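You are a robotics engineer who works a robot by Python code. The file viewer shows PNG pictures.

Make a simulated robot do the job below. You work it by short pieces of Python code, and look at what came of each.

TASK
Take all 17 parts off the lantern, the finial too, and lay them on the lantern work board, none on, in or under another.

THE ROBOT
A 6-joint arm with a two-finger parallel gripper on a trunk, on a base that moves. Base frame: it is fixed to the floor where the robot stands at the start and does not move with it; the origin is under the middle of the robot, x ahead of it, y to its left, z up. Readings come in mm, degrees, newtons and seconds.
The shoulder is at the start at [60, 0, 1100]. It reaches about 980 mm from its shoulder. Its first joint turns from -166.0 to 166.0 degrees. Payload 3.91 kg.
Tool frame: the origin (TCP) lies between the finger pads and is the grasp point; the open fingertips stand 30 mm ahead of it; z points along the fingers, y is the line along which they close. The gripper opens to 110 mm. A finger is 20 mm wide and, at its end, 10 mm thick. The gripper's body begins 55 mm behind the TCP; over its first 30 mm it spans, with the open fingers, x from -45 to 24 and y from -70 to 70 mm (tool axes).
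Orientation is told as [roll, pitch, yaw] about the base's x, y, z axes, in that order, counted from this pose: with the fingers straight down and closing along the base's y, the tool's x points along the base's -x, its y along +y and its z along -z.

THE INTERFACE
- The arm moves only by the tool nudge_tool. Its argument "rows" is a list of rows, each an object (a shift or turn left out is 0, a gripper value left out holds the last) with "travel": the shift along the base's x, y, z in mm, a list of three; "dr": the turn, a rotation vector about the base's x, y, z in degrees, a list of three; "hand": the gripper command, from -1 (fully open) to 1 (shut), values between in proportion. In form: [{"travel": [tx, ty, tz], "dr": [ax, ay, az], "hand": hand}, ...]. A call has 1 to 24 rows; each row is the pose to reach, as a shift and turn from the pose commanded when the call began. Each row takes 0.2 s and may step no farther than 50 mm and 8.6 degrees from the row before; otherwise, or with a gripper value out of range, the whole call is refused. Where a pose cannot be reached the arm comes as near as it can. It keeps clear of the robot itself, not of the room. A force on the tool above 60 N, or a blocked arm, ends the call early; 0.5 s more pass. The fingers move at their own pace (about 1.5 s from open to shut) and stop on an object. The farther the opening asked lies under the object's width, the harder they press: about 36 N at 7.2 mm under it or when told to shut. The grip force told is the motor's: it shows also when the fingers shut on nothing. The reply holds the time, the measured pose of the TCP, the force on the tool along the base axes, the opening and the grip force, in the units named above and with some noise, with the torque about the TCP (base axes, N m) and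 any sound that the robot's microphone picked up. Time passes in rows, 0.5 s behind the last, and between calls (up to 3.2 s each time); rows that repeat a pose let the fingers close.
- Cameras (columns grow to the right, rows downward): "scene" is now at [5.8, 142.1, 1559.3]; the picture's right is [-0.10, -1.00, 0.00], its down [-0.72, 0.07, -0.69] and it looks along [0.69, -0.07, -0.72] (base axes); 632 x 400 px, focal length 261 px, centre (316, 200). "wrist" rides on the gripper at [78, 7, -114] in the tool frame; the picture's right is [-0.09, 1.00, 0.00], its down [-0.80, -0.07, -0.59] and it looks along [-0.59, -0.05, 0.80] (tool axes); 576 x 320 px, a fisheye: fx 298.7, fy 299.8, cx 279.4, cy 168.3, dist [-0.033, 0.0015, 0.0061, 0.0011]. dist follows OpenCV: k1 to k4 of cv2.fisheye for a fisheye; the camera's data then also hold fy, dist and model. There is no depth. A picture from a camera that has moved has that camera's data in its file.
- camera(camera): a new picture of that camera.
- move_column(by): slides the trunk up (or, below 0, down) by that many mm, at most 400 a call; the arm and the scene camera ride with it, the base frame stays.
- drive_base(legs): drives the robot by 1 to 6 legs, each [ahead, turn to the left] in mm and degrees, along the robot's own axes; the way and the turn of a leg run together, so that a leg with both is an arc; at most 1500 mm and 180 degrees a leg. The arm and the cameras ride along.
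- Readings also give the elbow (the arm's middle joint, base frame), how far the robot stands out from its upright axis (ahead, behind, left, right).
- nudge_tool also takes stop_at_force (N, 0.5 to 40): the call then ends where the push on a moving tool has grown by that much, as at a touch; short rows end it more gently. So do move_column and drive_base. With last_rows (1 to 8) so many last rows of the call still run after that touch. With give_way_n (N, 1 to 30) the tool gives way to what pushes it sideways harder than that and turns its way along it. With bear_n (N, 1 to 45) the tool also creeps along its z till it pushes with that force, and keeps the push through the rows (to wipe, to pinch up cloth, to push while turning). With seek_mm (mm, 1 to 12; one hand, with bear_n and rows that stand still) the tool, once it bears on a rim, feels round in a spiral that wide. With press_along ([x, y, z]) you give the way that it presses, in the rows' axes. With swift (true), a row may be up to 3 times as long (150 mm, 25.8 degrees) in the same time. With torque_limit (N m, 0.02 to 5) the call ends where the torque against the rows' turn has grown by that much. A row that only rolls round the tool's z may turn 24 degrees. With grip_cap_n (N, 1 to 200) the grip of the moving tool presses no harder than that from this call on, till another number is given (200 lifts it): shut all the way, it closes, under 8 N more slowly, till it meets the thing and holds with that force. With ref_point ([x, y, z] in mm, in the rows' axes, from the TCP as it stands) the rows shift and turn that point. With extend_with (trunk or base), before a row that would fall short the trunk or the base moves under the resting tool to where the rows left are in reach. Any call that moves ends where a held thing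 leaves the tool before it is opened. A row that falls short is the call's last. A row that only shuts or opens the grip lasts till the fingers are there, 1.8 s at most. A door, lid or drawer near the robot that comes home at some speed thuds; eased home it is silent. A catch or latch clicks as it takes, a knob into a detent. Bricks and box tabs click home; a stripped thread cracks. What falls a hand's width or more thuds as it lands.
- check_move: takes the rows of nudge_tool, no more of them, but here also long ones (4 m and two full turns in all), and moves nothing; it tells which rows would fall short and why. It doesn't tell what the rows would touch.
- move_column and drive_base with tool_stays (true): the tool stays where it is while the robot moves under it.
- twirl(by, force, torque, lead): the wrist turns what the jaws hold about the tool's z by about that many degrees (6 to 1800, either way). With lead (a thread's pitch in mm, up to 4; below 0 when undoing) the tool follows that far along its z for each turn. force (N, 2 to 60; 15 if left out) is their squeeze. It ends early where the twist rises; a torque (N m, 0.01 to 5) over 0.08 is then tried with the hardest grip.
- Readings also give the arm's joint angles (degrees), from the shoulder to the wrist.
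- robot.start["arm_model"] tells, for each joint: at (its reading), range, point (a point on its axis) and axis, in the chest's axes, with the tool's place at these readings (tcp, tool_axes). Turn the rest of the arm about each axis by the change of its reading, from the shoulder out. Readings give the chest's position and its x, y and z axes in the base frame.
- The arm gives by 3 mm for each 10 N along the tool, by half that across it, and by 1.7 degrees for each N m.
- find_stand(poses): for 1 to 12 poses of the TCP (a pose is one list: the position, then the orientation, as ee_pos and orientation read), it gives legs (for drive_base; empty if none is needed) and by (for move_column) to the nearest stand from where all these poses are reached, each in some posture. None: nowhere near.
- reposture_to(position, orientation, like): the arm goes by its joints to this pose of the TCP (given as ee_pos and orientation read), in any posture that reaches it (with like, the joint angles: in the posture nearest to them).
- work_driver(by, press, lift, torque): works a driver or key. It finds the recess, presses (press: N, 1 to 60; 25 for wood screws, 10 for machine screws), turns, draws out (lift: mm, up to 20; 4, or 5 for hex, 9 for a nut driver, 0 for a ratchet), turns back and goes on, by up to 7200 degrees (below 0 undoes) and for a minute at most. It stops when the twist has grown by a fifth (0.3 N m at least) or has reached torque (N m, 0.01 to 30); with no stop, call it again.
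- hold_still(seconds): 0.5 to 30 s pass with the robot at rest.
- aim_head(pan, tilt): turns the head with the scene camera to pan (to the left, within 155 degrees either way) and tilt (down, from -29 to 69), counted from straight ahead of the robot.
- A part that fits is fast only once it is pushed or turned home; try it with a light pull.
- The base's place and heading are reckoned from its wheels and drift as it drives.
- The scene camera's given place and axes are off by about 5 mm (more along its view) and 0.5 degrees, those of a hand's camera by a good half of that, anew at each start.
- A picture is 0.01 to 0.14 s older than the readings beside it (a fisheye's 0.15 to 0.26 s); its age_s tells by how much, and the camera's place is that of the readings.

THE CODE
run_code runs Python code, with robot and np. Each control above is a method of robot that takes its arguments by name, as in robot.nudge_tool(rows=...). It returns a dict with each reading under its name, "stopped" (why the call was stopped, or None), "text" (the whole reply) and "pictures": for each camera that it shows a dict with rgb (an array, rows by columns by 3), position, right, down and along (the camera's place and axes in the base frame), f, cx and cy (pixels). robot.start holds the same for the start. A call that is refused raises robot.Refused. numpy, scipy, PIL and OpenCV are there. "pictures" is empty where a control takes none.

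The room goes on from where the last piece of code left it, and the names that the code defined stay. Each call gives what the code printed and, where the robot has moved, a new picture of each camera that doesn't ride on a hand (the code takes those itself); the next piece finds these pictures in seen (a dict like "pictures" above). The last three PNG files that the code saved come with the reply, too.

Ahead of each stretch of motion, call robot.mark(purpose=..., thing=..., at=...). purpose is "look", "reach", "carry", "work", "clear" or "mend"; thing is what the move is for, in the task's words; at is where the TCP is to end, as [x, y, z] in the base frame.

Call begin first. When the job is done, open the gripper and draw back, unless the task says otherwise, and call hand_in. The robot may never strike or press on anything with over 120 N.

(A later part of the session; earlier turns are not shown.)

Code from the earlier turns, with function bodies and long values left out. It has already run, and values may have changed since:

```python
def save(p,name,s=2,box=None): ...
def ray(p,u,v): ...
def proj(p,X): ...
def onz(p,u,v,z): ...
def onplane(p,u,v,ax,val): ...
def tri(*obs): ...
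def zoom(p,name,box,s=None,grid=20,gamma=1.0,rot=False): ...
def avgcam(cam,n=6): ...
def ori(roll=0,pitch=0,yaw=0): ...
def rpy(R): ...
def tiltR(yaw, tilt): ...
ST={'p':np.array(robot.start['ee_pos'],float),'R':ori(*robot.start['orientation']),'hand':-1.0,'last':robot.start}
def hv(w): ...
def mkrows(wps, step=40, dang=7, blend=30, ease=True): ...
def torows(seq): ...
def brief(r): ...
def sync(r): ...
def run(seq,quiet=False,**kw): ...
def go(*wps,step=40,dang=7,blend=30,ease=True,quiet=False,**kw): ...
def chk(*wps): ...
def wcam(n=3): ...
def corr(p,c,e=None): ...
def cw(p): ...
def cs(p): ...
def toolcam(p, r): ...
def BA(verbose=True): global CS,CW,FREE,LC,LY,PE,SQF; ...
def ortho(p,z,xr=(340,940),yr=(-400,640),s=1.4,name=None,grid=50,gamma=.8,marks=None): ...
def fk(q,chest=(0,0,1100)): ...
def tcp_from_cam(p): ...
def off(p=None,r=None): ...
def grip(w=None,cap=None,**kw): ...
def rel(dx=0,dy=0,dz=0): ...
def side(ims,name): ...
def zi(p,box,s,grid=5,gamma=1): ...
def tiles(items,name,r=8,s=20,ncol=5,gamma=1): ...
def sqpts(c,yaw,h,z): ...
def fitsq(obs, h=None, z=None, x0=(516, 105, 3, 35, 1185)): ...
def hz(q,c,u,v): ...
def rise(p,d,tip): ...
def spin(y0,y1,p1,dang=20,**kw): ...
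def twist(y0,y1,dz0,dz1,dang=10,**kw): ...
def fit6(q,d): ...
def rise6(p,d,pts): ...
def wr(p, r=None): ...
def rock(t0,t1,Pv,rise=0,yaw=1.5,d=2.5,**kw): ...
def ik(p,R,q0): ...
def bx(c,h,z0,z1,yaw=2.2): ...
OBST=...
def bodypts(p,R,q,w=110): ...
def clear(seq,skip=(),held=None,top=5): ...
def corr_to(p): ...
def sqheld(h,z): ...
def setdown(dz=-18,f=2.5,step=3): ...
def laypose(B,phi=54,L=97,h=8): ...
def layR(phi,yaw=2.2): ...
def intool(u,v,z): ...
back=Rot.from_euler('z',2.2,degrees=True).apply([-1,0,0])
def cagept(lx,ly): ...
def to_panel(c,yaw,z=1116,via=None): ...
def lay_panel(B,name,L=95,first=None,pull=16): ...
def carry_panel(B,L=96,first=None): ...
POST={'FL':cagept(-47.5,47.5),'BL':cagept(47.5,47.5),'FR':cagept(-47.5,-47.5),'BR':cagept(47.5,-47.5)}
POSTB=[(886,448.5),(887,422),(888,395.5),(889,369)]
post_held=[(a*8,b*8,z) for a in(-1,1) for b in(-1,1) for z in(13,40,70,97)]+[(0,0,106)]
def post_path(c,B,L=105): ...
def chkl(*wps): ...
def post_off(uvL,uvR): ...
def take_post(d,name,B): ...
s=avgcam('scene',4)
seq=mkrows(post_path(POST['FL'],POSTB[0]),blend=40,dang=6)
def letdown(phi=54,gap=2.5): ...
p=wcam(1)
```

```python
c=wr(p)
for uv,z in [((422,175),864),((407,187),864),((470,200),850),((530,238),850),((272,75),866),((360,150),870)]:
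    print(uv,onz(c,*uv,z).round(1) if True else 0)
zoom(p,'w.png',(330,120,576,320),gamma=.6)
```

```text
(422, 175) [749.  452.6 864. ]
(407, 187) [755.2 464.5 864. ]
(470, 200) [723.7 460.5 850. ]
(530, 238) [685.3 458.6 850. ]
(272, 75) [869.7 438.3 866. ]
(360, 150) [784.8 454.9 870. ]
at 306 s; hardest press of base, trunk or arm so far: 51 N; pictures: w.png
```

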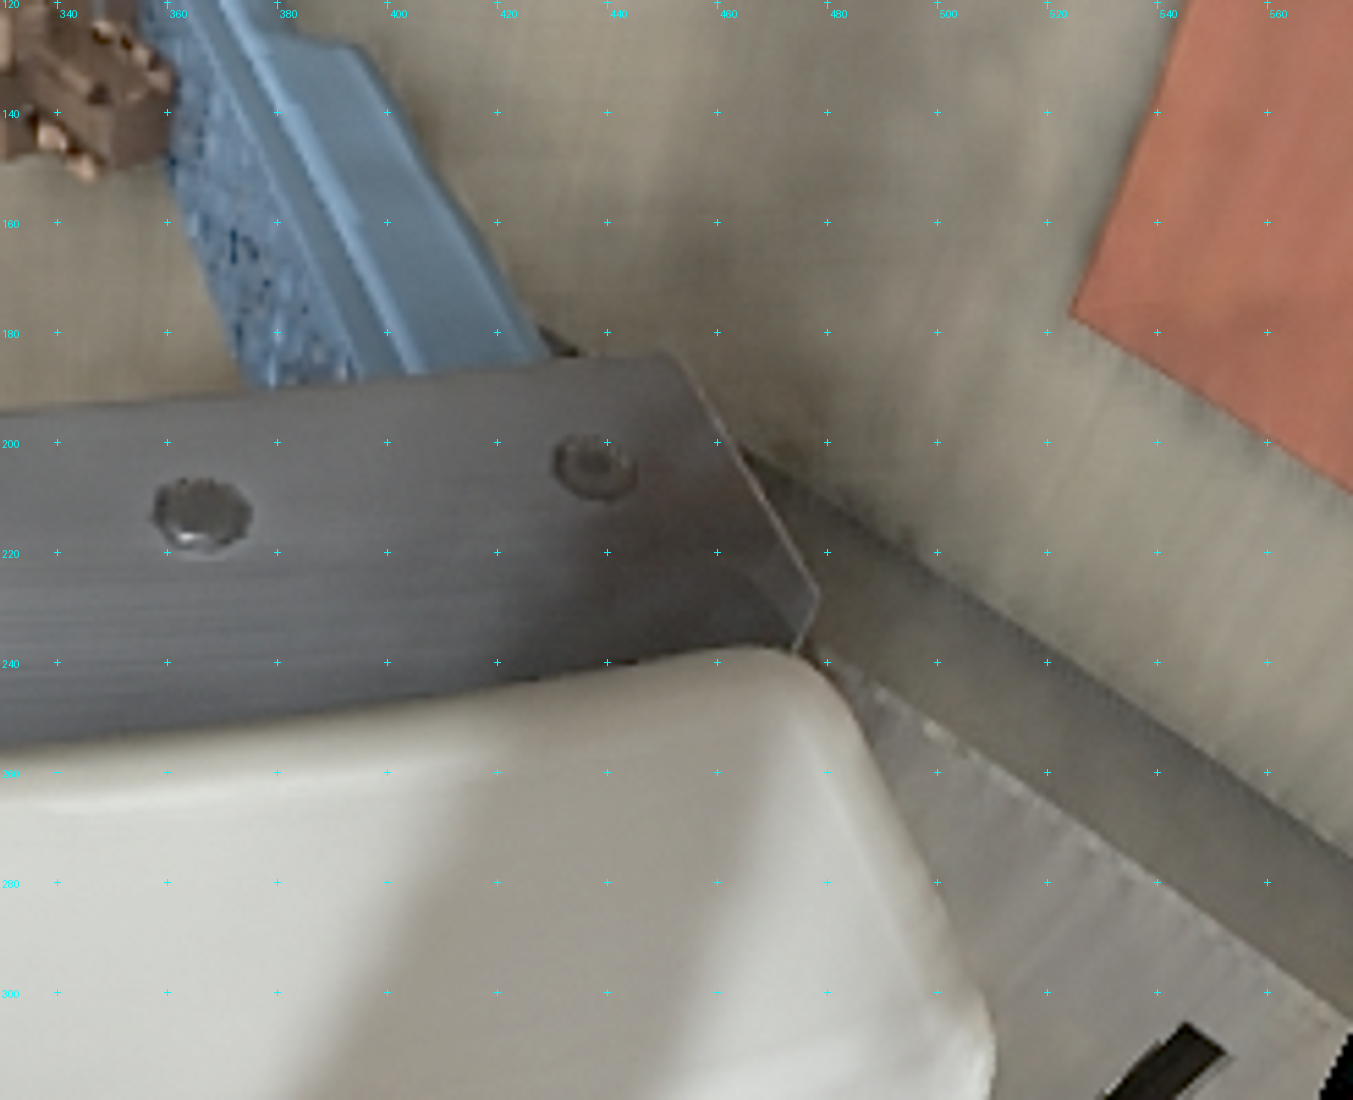

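```python
def pullback(name):
    robot.mark(purpose='clear',thing=name,at=list(ST['p']+back*32+[0,0,25]))
    return go((ST['p']+back*22+[0,0,1],),(ST['p']+back*30+[0,0,25],),step=8,blend=4,ease=False)
def to_post(c,z=1162):
    p0=ST['p'];R=tiltR(92,0)
    return [(p0+[-20,-5,45],layR(50)),([max(c[0]+50,600),c[1]+90,1140],layR(18),hv(40)),([c[0],c[1],z],R,hv(29))]
r=pullback('front-left post')
p=wcam(1); zoom(p,'w.png',(0,0,576,320))
seq=mkrows(to_post(POST['BL']),blend=40,dang=7)
qs=clear(seq,top=8)
```

```text
t=307.3 pos=[770.3, 444.4, 938.8] ori=[-54.1, 0.4, 92.5] F=[0.9, -0.5, -0.8] T=[-0.03, 0.02, 0.01] w=83.4 gf=0.0 stopped=None | [-38.8, 63.6, 0.0, 62.2, -78.9, 29.4, 10.4] joints allow a turn about the tool's z of: [160.0, -180.0] hardest press of base, trunk or arm so far: 51 N stops so far: 1
rows 13 [('pBL', 'finger', 15, 11), ('shelf', 'wrist', 32, 12), ('shelf', 'fore', 32, 12), ('rack', 'finger', 33, 0), ('bench', 'finger', 46, 0), ('roof3', 'finger', 50, 0), ('candle', 'finger', 67, 12), ('pBL', 'cam', 78, 6)] q end [-17.0, 19.0, 0.0, 92.0, 0.0, 69.0, -75.0]
at 307 s; hardest press of base, trunk or arm so far: 51 N; pictures: scene, w.png
```

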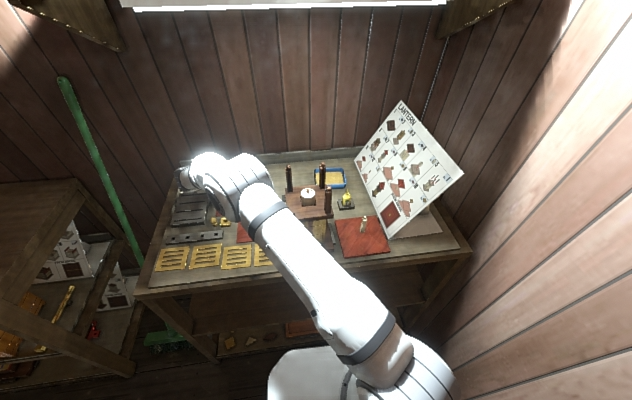

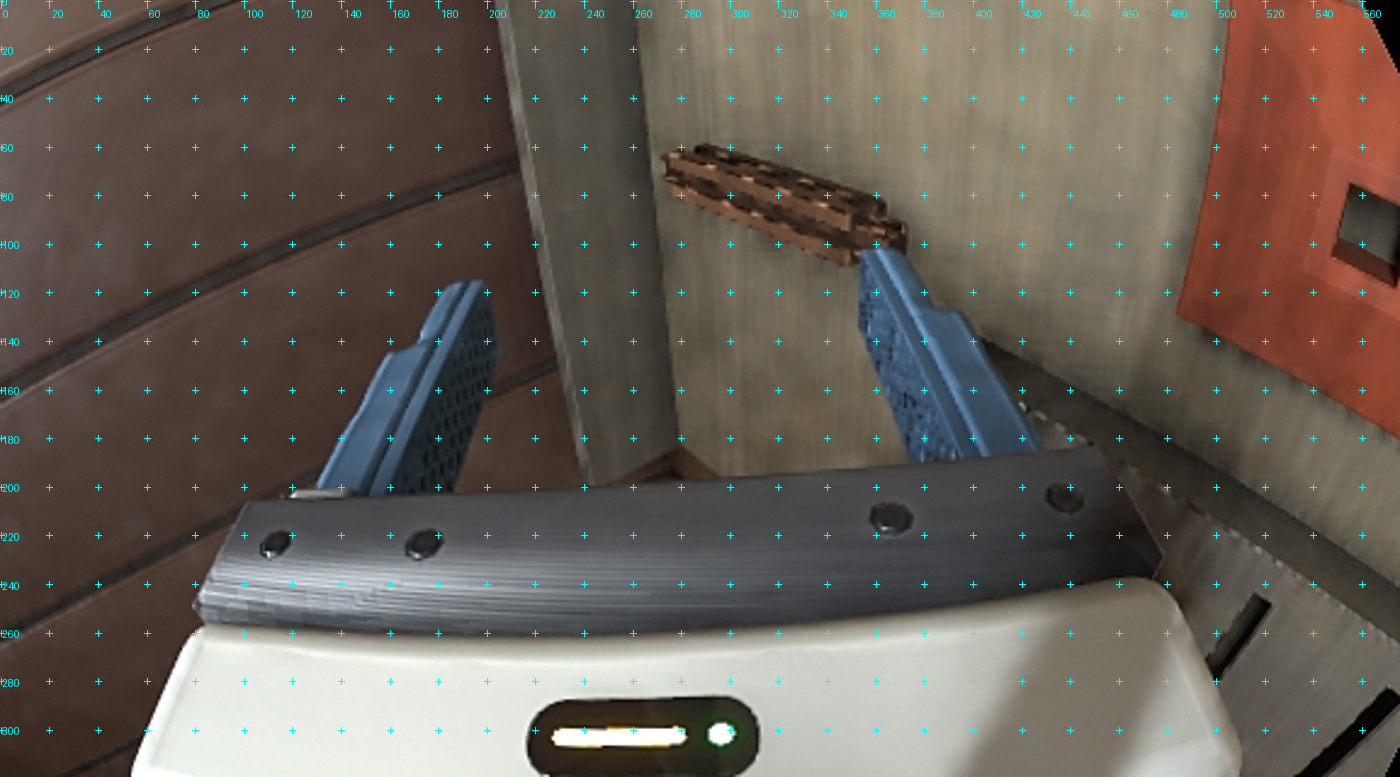

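```python
c=POST['BL']
OBST['post0']=bx((835,446),(52,9),850,867) if True else None
wps=to_post(c,z=1158)+[([c[0],c[1],1116],)]
seq=mkrows(wps,blend=14,dang=7)
qs=clear(seq,top=8)
for a in seq[-7:]: print(a[0].round(0),round((1-a[2])*55))
```

```text
rows 14 [('pBL', 'finger', 7, 12), ('candle', 'finger', 26, 13), ('rack', 'finger', 33, 0), ('shelf', 'wrist', 39, 11), ('shelf', 'fore', 39, 11), ('post0', 'finger', 41, 0), ('bench', 'finger', 47, 0), ('roof3', 'finger', 50, 0)] q end [-17.0, 21.0, 0.0, 96.0, 0.0, 62.0, -75.0]
[ 635.  277. 1114.] 47
[ 617.  251. 1135.] 41
[ 599.  220. 1145.] 37
[ 581.  188. 1151.] 33
[ 564.  158. 1154.] 29
[ 563.  155. 1129.] 29
[ 563.  155. 1116.] 29
at 307 s; hardest press of base, trunk or arm so far: 51 N; pictures: none, as the robot has not moved
```

```python
robot.mark(purpose='reach',thing='back-left post',at=[c[0],c[1],1116])
r=run(seq)
p=wcam(1); zoom(p,'w.png',(200,60,360,200),gamma=.7)
```

```text
t=310.5 pos=[564.5, 153.8, 1113.5] ori=[0.2, 0.0, 92.0] F=[0.3, -0.3, 0.5] T=[0.01, 0.01, 0.01] w=32.2 gf=0.0 stopped=None | [-17.0, 21.6, 0.0, 96.2, 0.1, 62.4, -75.0] joints allow a turn about the tool's z of: [240.0, -90.0] hardest press of base, trunk or arm so far: 51 N stops so far: 1
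at 310 s; hardest press of base, trunk or arm so far: 51 N; pictures: scene, w.png
```

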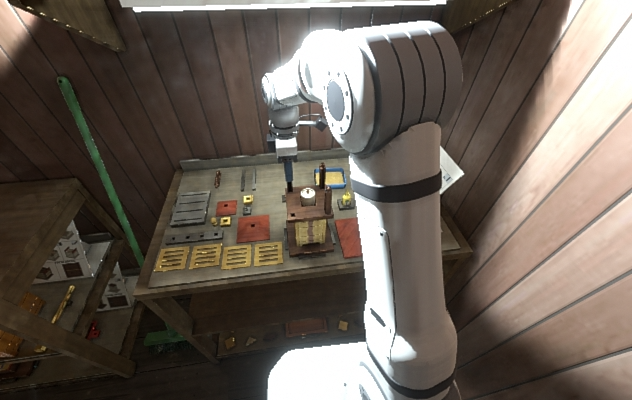

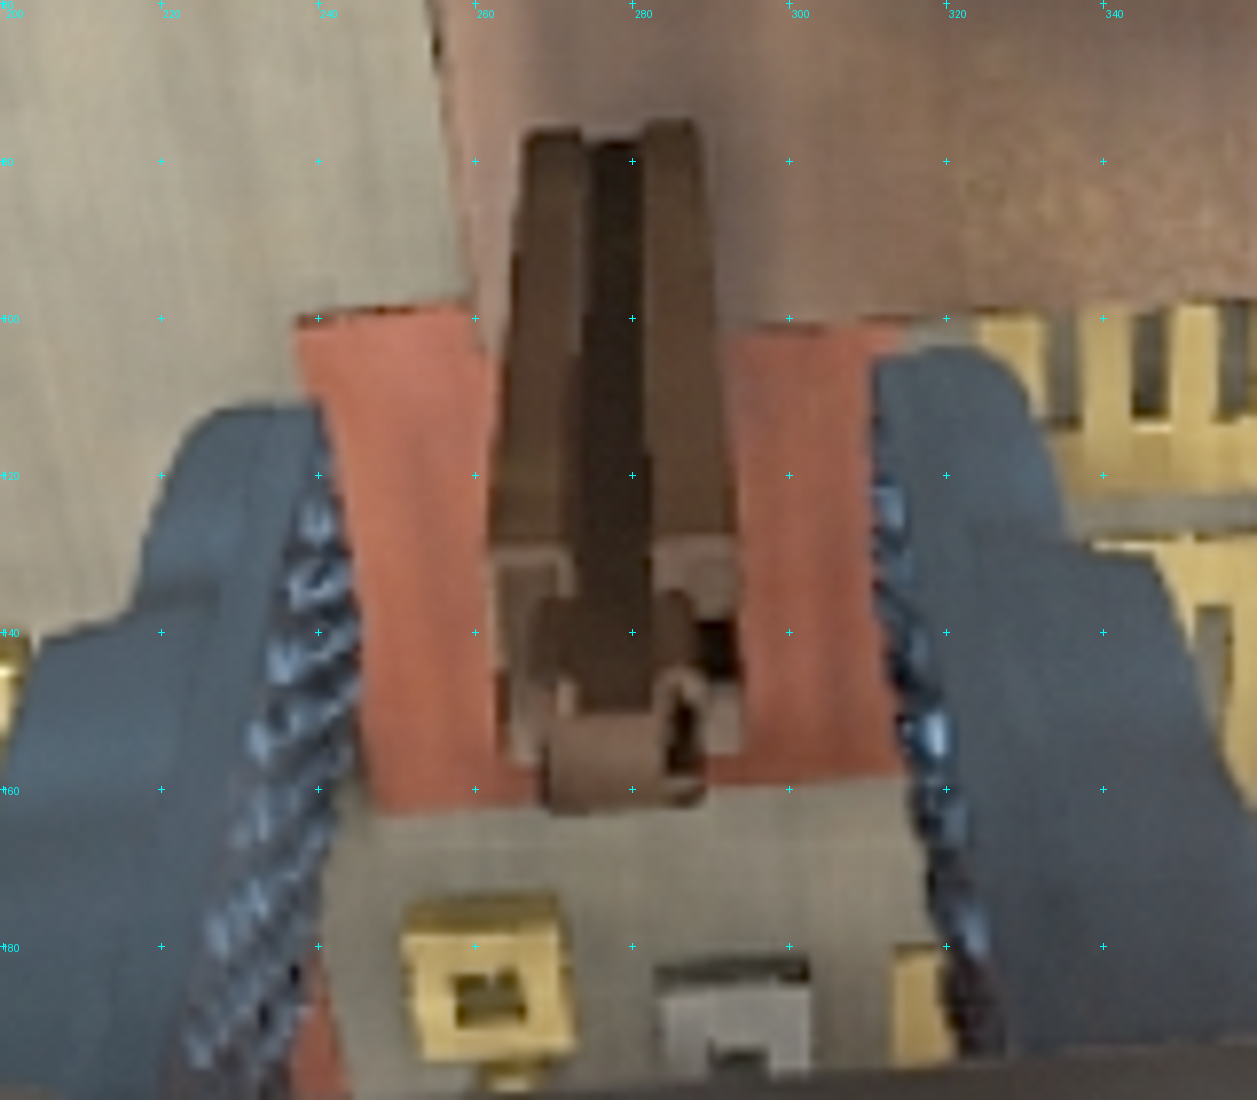

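```python
take_post(post_off((261.7,129),(293.5,127.5)),'back-left post',POSTB[1])
OBST.pop('pBL',None)
p=wcam(1); zoom(p,'w.png',(120,0,440,200),gamma=.7)
seq=mkrows(post_path(POST['BL'],POSTB[1]),blend=40,dang=6)
qs=clear(seq,held=post_held,top=8)
```

```text
offset [0.3 1.1 0. ]
t=312.3 pos=[562.7, 152.8, 1115.1] ori=[0.3, -0.1, 92.0] F=[-0.2, 1.3, 0.6] T=[0.07, -0.03, 0.02] w=15.5 gf=14.1 stopped=None | [-16.9, 21.4, 0.0, 96.2, 0.2, 62.6, -75.2] mean force: [-0.03, -0.21, 0.03] joints allow a turn about the tool's z of: [240.0, -90.0] hardest press of base, trunk or arm so far: 51 N stops so far: 1
t=313.7 pos=[561.9, 154.0, 1137.4] ori=[0.3, 0.0, 92.0] F=[0.0, 0.1, 0.0] T=[-0.02, -0.02, -0.02] w=15.5 gf=13.8 stopped=None | [-16.9, 20.3, 0.0, 94.3, 0.1, 65.7, -75.1] joints allow a turn about the tool's z of: [240.0, -90.0] hardest press of base, trunk or arm so far: 51 N stops so far: 1
rows 15 [('post0', 'held', 9, 14), ('lip', 'held', 11, 14), ('bench', 'held', 14, 14), ('deck', 'held', 23, 0), ('post0', 'finger', 35, 14), ('ped', 'held', 36, 0), ('candle', 'held', 37, 0), ('shelf', 'wrist', 43, 0)] q end [-36.0, 66.0, 0.0, 58.0, -77.0, 27.0, 6.0]
at 314 s; hardest press of base, trunk or arm so far: 51 N; pictures: scene, w.png
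```

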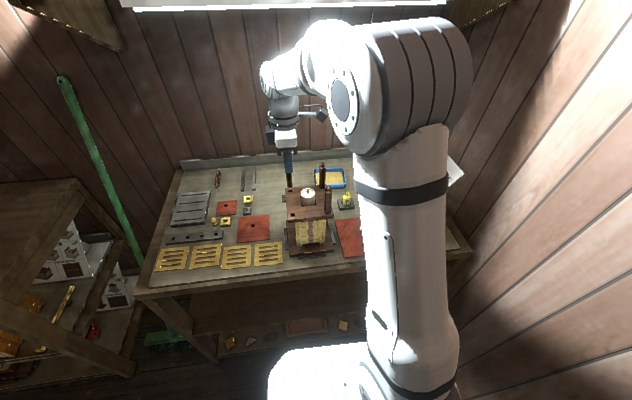

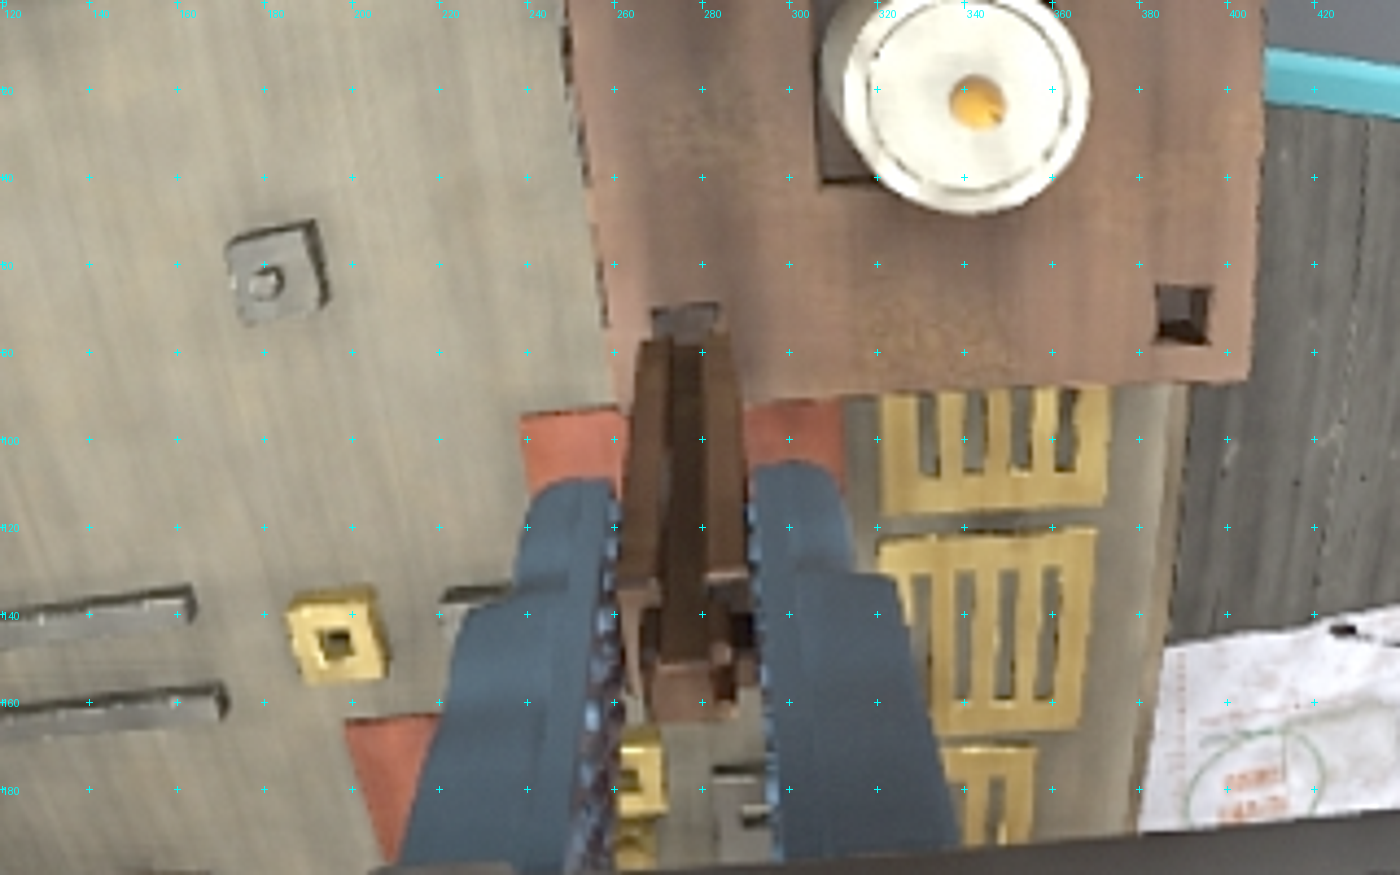

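```python
r=run(seq); assert not r['stopped']
r=setdown(dz=-22,f=2,step=2.5)
p=wcam(1); zoom(p,'w.png',(120,0,576,260))
```

```text
t=317.2 pos=[802.0, 417.9, 927.9] ori=[-53.9, -0.3, 92.3] F=[0.4, 0.8, 0.4] T=[0.0, 0.0, 0.02] w=15.5 gf=13.7 stopped=None | [-35.5, 66.3, 0.0, 58.2, -76.9, 26.9, 6.7] joints allow a turn about the tool's z of: [160.0, -180.0] hardest press of base, trunk or arm so far: 51 N stops so far: 1
t=319.3 pos=[803.5, 417.9, 913.4] ori=[-53.8, -0.3, 92.1] F=[-0.6, 0.5, 0.4] T=[0.01, -0.05, 0.05] w=15.5 gf=14.0 stopped=stopped in row 8: the force on the tool changed by as much as was asked; the commanded pose now lies on the row's line, as far along as the tool got | [-35.4, 67.8, 0.0, 57.3, -78.2, 26.8, 8.2] joints allow a turn about the tool's z of: [160.0, -180.0] hardest press of base, trunk or arm so far: 51 N stops so far: 1 stopped in row 8: the force on the tool changed by as much as was asked; the commanded pose now lies on the row's line, as far along as the tool got
at 319 s; hardest press of base, trunk or arm so far: 51 N; pictures: scene, w.png
```

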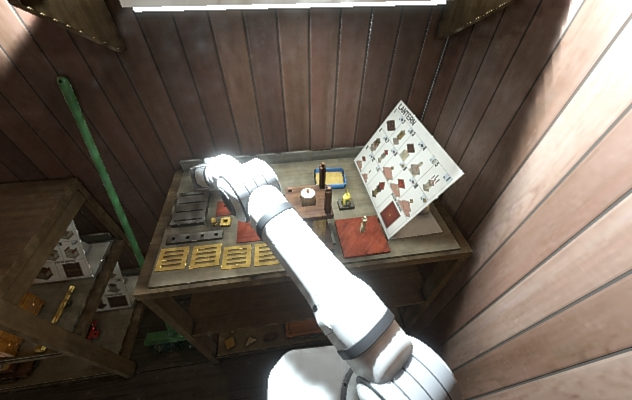

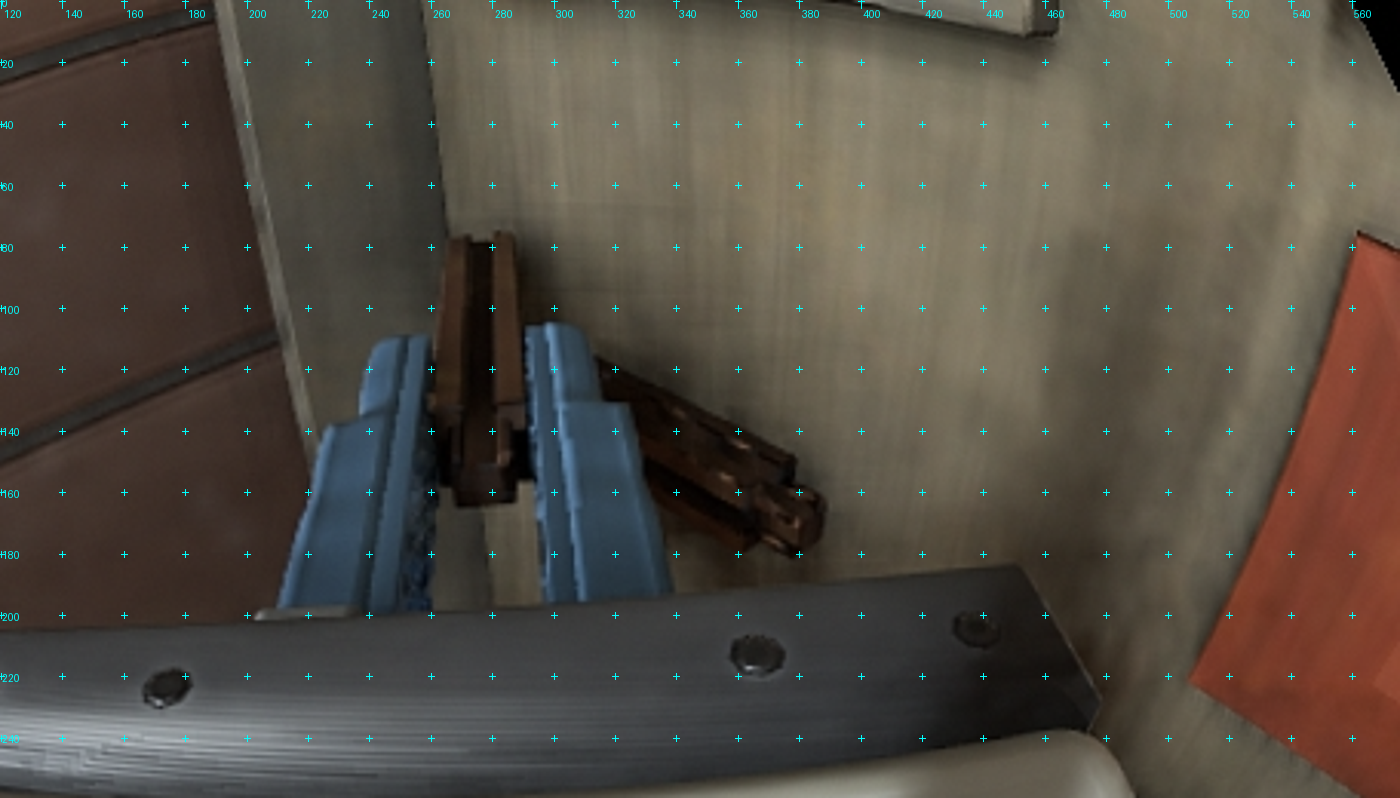

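```python
r=letdown()
r=pullback('back-left post')
p=wcam(1); zoom(p,'w.png',(120,0,576,260))
OBST['post1']=bx((836,420),(52,9),850,867)
c=POST['FR']
def to_post(c,z=1158):
    p0=ST['p'];R=tiltR(92,0)
    return [(p0+[-20,-5,45],layR(50)),([c[0]+50,210,1145],layR(16),hv(36)),([c[0],c[1],z],R,hv(29)),([c[0],c[1],1116],)]
seq=mkrows(to_post(c),blend=14,dang=7)
qs=clear(seq,top=8)
for a in seq[-7:]: print(a[0].round(0),round((1-a[2])*55))
```

```text
open to 84.1
t=322.0 pos=[803.8, 418.0, 913.9] ori=[-53.8, -0.2, 92.0] F=[0.0, -0.2, -1.0] T=[0.02, 0.01, 0.0] w=83.6 gf=0.0 stopped=None | [-35.4, 67.8, 0.0, 57.2, -77.6, 26.9, 7.5] mean force: [-0.1, -0.07, -0.03] joints allow a turn about the tool's z of: [160.0, -180.0] hardest press of base, trunk or arm so far: 51 N stops so far: 1
t=323.7 pos=[773.6, 417.3, 938.6] ori=[-53.8, -0.1, 92.0] F=[-0.1, 0.2, -0.7] T=[-0.03, 0.02, 0.01] w=83.6 gf=0.1 stopped=None | [-36.9, 61.4, 0.0, 66.7, -83.2, 27.5, 14.7] joints allow a turn about the tool's z of: [160.0, -180.0] hardest press of base, trunk or arm so far: 51 N stops so far: 1
rows 17 [('pFR', 'finger', 7, 15), ('candle', 'finger', 26, 16), ('post1', 'finger', 39, 0), ('post0', 'finger', 41, 0), ('rack', 'finger', 47, 0), ('bench', 'finger', 47, 0), ('pBR', 'finger', 51, 13), ('roof3', 'finger', 52, 0)] q end [-8.0, 7.0, 0.0, 116.0, 0.0, 57.0, -84.0]
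[ 519.  202. 1145.] 36
[ 507.  166. 1149.] 34
[ 495.  130. 1152.] 32
[ 483.   93. 1155.] 31
[ 472.   60. 1154.] 29
[ 471.   57. 1129.] 29
[ 471.   57. 1116.] 29
at 324 s; hardest press of base, trunk or arm so far: 51 N; pictures: scene, w.png
```

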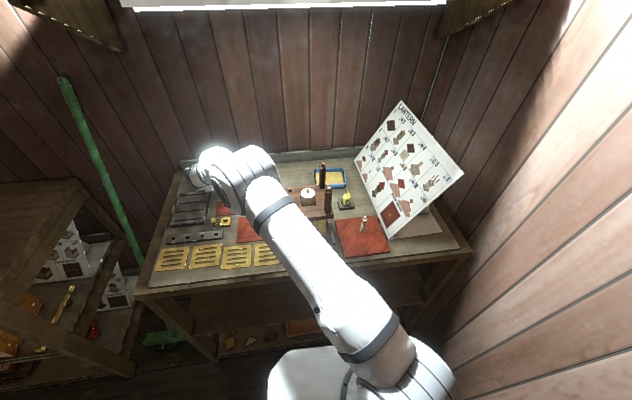

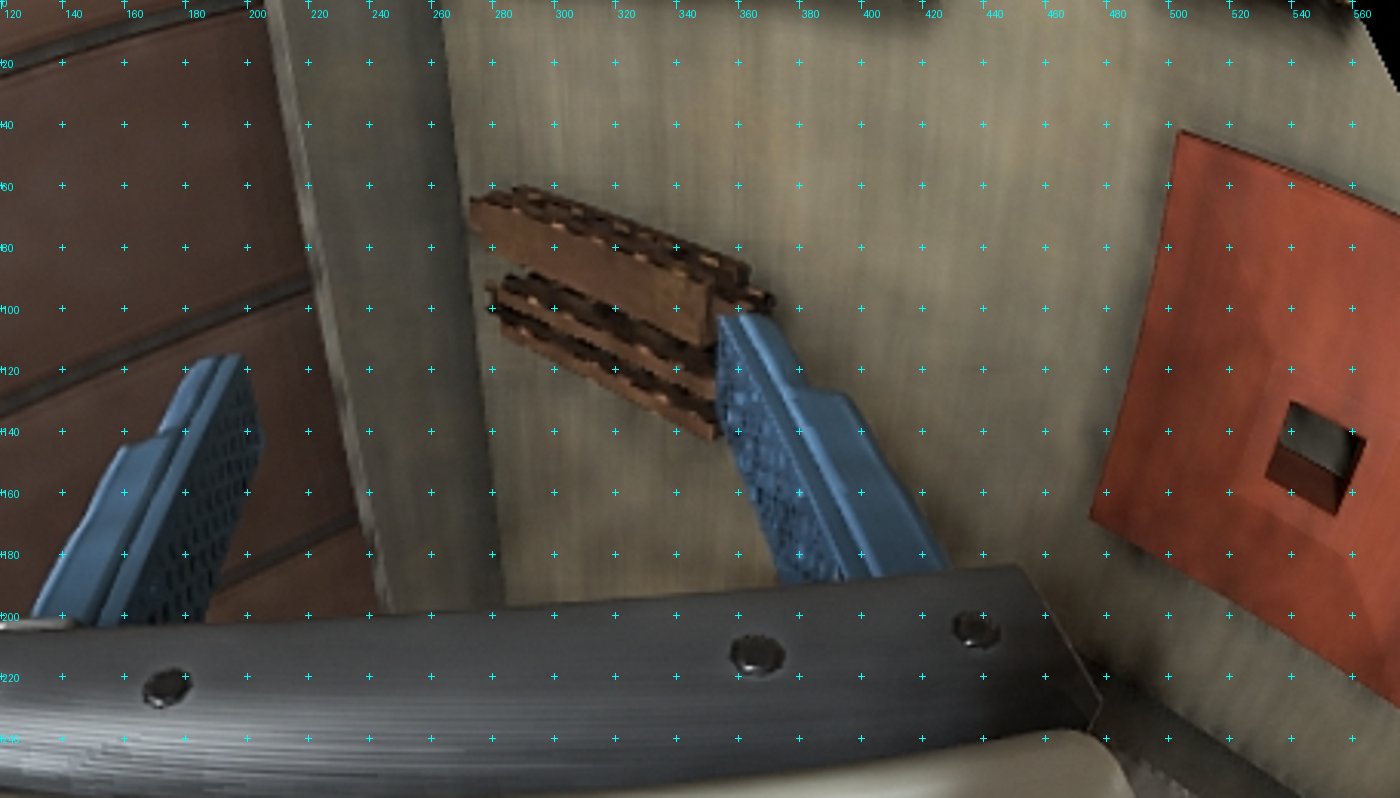

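```python
cc=wr(p)
for uv in [(273,65),(273,75),(351,92),(350,112),(279,93),(283,107),(352,142),(353,122)]: print(uv,onz(cc,*uv,866).round(1))
robot.mark(purpose='reach',thing='front-right post',at=[c[0],c[1],1116])
r=run(seq)
p=wcam(1); zoom(p,'w.png',(200,60,360,200),gamma=.7)
```

```text
(273, 65) [879.3 416.6 866. ]
(273, 75) [880.6 426.  866. ]
(351, 92) [793.3 413.9 866. ]
(350, 112) [793.3 428.3 866. ]
(279, 93) [873.8 441.  866. ]
(283, 107) [869.3 452.9 866. ]
(352, 142) [789.8 450.1 866. ]
(353, 122) [790.2 434.5 866. ]
t=327.4 pos=[470.2, 55.6, 1117.9] ori=[0.0, 0.1, 92.5] F=[0.5, 0.5, 0.1] T=[0.01, -0.02, 0.03] w=29.5 gf=0.1 stopped=None | [-7.8, 6.6, 0.0, 116.6, -0.2, 56.8, -84.6] joints allow a turn about the tool's z of: [250.0, -80.0] hardest press of base, trunk or arm so far: 51 N stops so far: 1
at 327 s; hardest press of base, trunk or arm so far: 51 N; pictures: scene, w.png
```

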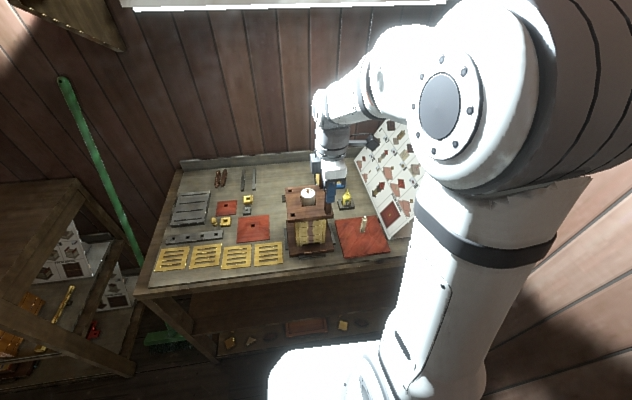

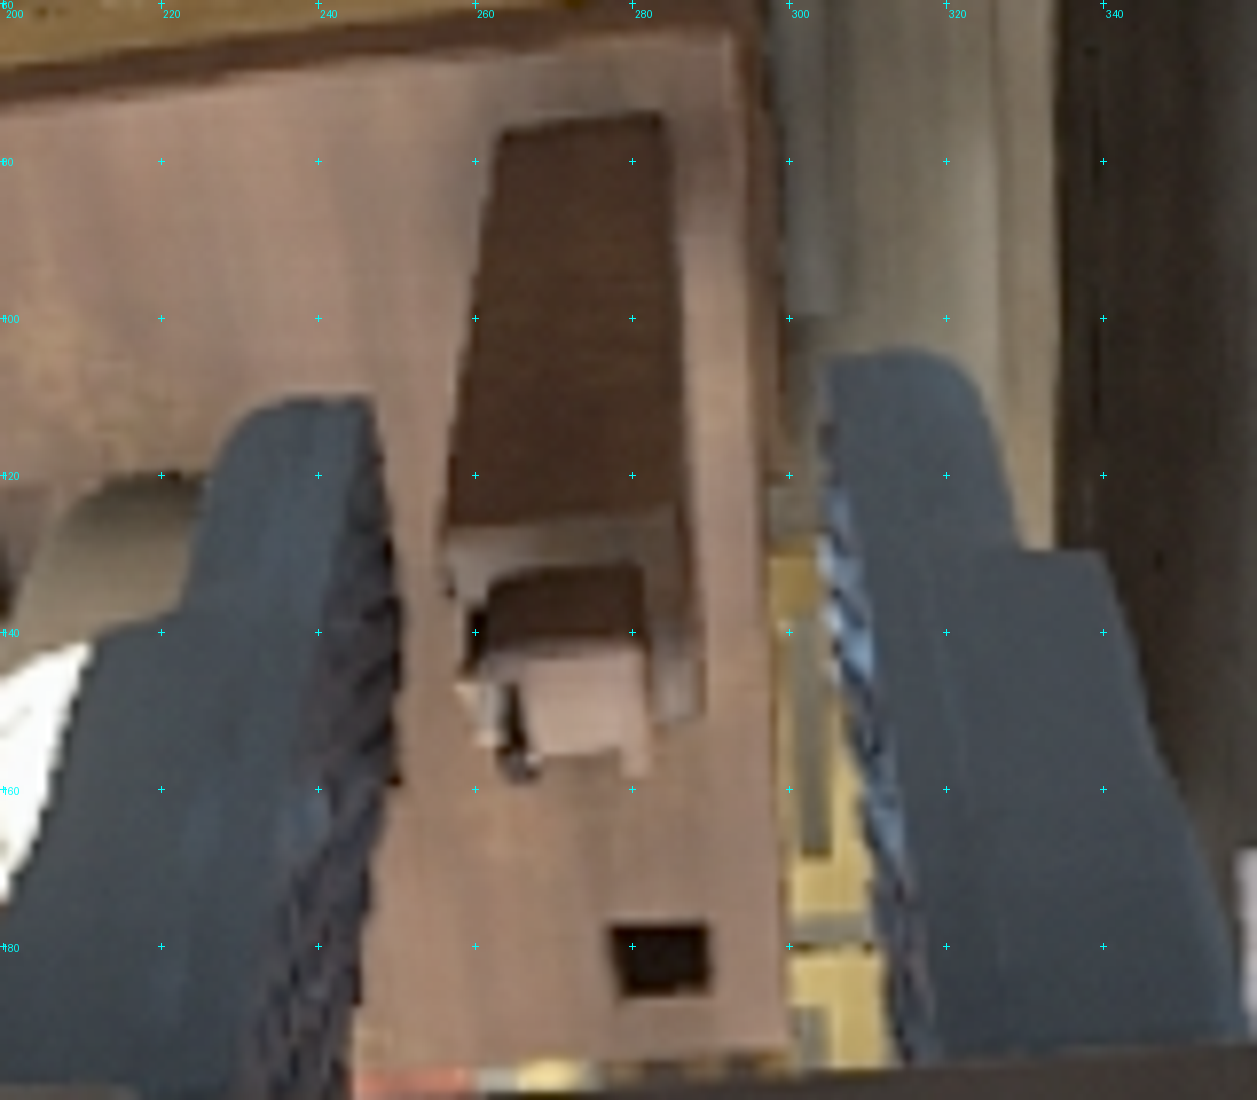

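```python
take_post(post_off((255.7,127.3),(286.5,124.2)),'front-right post',POSTB[2])
OBST.pop('pFR',None)
p=wcam(1); zoom(p,'w.png',(120,0,440,200),gamma=.7)
def post_path2(c,B,L=105,dx=0):
    p,R=laypose(B,L=L,h=14)
    return [([c[0]+dx,c[1]+4,1152],),([c[0]+dx,170,1154],layR(0)),([c[0]+dx+30,235,1148],layR(12)),([670,(250+p[1])/2+20,1065],layR(37)),(p+[-10,0,50],R),(p,R)]
seq=mkrows(post_path2(POST['FR'],POSTB[2]),blend=40,dang=6)
qs=clear(seq,held=post_held,top=8)
```

```text
offset [-0.4 -2.2  0. ]
t=329.5 pos=[472.4, 57.4, 1116.4] ori=[0.0, 0.2, 92.4] F=[0.1, -0.6, 0.1] T=[-0.04, 0.04, 0.0] w=15.9 gf=13.7 stopped=None | [-7.9, 6.9, 0.0, 116.2, -0.2, 56.9, -84.4] mean force: [-0.06, 0.19, 0.0] joints allow a turn about the tool's z of: [250.0, -80.0] hardest press of base, trunk or arm so far: 51 N stops so far: 1
t=330.9 pos=[474.6, 56.5, 1139.1] ori=[-0.1, 0.2, 92.4] F=[0.4, -0.6, -0.7] T=[0.0, -0.03, -0.03] w=15.8 gf=13.4 stopped=None | [-8.0, 5.7, 0.0, 114.1, -0.2, 60.2, -84.4] joints allow a turn about the tool's z of: [250.0, -80.0] hardest press of base, trunk or arm so far: 51 N stops so far: 1
rows 18 [('post1', 'held', 9, 17), ('lip', 'held', 11, 17), ('bench', 'held', 14, 17), ('candle', 'held', 19, 1), ('deck', 'held', 25, 0), ('post1', 'finger', 35, 17), ('rails', 'held', 35, 17), ('post0', 'held', 35, 17)] q end [-34.0, 64.0, 0.0, 63.0, -83.0, 25.0, 12.0]
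at 331 s; hardest press of base, trunk or arm so far: 51 N; pictures: scene, w.png
```

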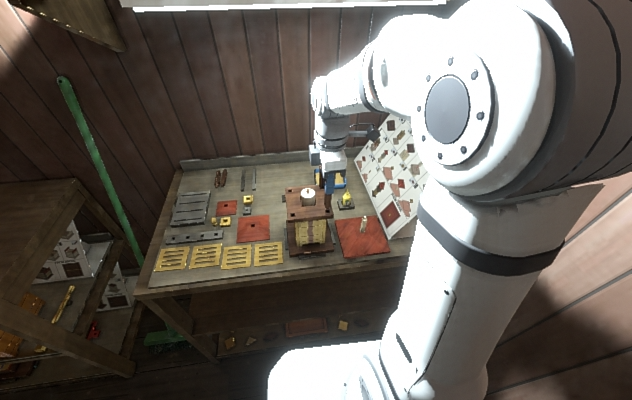

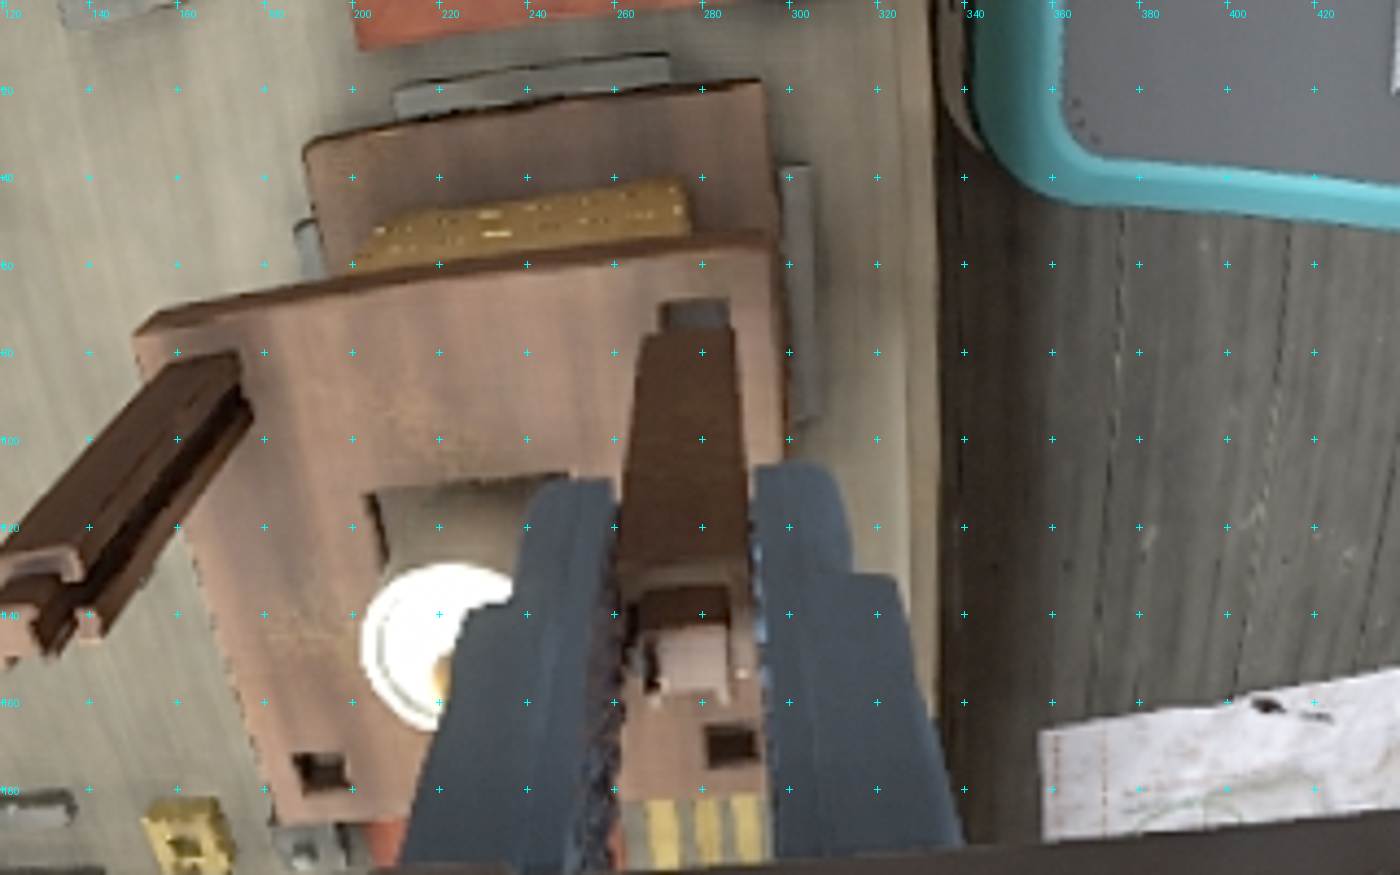

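```python
r=run(seq); assert not r['stopped']
r=setdown(dz=-22,f=2,step=2.5)
p=wcam(1); zoom(p,'w.png',(120,0,576,260))
```

```text
t=335.1 pos=[802.3, 391.9, 928.1] ori=[-54.0, 0.2, 92.3] F=[-0.6, 0.1, -0.4] T=[-0.01, 0.05, -0.02] w=15.8 gf=13.2 stopped=None | [-33.8, 63.9, 0.0, 63.2, -83.0, 25.3, 11.9] joints allow a turn about the tool's z of: [160.0, -180.0] hardest press of base, trunk or arm so far: 51 N stops so far: 1
t=337.2 pos=[803.2, 393.2, 914.7] ori=[-54.2, 0.1, 92.3] F=[-0.1, 0.7, 0.4] T=[-0.01, 0.03, 0.02] w=15.8 gf=13.5 stopped=stopped in row 8: the force on the tool changed by as much as was asked; the commanded pose now lies on the row's line, as far along as the tool got | [-33.8, 65.3, 0.0, 62.9, -85.5, 25.2, 14.7] joints allow a turn about the tool's z of: [160.0, -180.0] hardest press of base, trunk or arm so far: 51 N stops so far: 1 stopped in row 8: the force on the tool changed by as much as was asked; the commanded pose now lies on the row's line, as far along as the tool got
at 337 s; hardest press of base, trunk or arm so far: 51 N; pictures: scene, w.png
```

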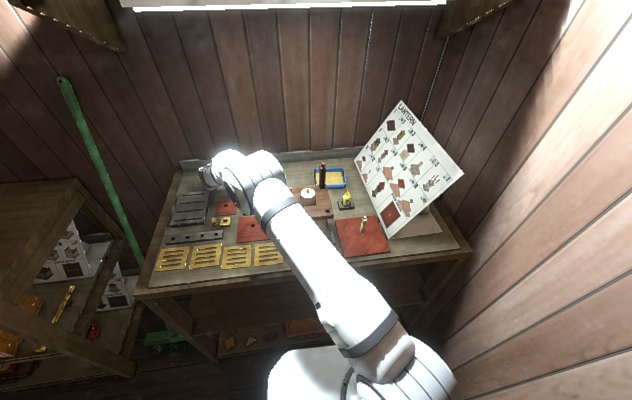

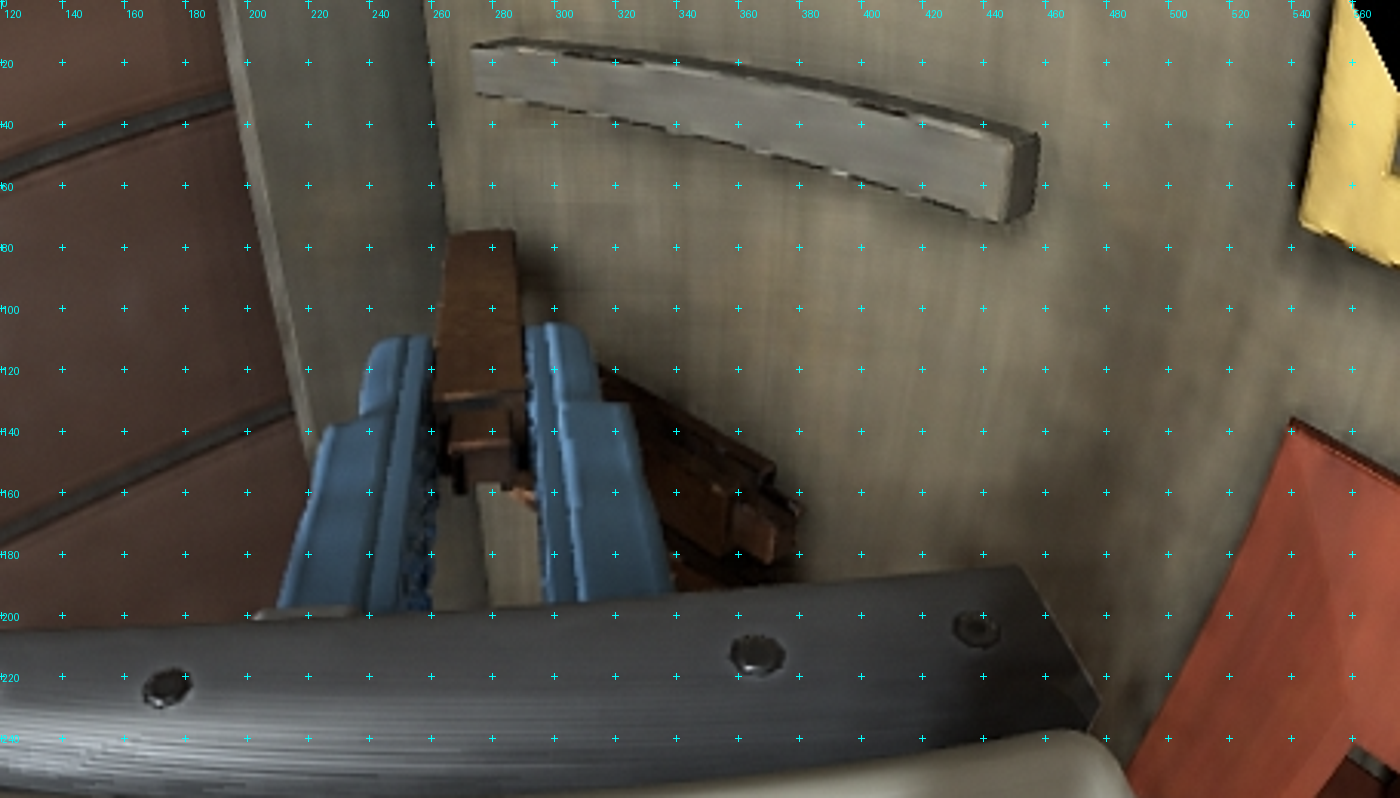

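```python
r=letdown()
r=pullback('front-right post')
p=wcam(1); zoom(p,'w.png',(120,0,576,260))
OBST['post2']=bx((836,394),(52,9),850,867)
c=POST['BR']
def to_post(c,z=1158):
    p0=ST['p'];R=tiltR(92,0)
    return [(p0+[-20,-5,45],layR(50)),([c[0]+40,180,1140],layR(16),hv(36)),([c[0],c[1]+12,z],R,hv(29)),([c[0],c[1],z-8],),([c[0],c[1],1116],)]
seq=mkrows(to_post(c),blend=14,dang=7)
qs=clear(seq,top=8)
for a in seq[-7:]: print(a[0].round(0),round((1-a[2])*55))
```

```text
open to 87.3
t=339.2 pos=[802.9, 393.2, 914.5] ori=[-54.1, 0.1, 92.4] F=[-0.6, 0.1, 0.6] T=[0.01, 0.01, 0.02] w=86.8 gf=0.1 stopped=None | [-33.8, 65.2, 0.0, 62.9, -85.4, 25.2, 14.6] mean force: [-0.02, -0.01, -0.06] joints allow a turn about the tool's z of: [160.0, -180.0] hardest press of base, trunk or arm so far: 51 N stops so far: 1
t=341.0 pos=[773.0, 390.3, 939.8] ori=[-54.1, 0.1, 92.4] F=[-0.1, 0.1, -0.7] T=[0.0, 0.01, 0.01] w=86.7 gf=0.1 stopped=None | [-35.2, 59.2, 0.0, 71.4, -89.7, 26.2, 20.3] joints allow a turn about the tool's z of: [150.0, -190.0] hardest press of base, trunk or arm so far: 51 N stops so far: 1
rows 15 [('pBR', 'finger', 7, 13), ('candle', 'finger', 26, 14), ('shelf', 'wrist', 39, 12), ('shelf', 'fore', 39, 12), ('post2', 'finger', 40, 0), ('post1', 'finger', 41, 0), ('bench', 'finger', 46, 0), ('rails', 'finger', 48, 0)] q end [-7.0, 19.0, 0.0, 100.0, 0.0, 61.0, -85.0]
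[ 619.  198. 1126.] 41
[ 602.  170. 1142.] 35
[ 589.  135. 1148.] 33
[ 577.  100. 1153.] 31
[ 566.   66. 1154.] 29
[ 566.   60. 1129.] 29
[ 566.   60. 1116.] 29
at 341 s; hardest press of base, trunk or arm so far: 51 N; pictures: scene, w.png
```

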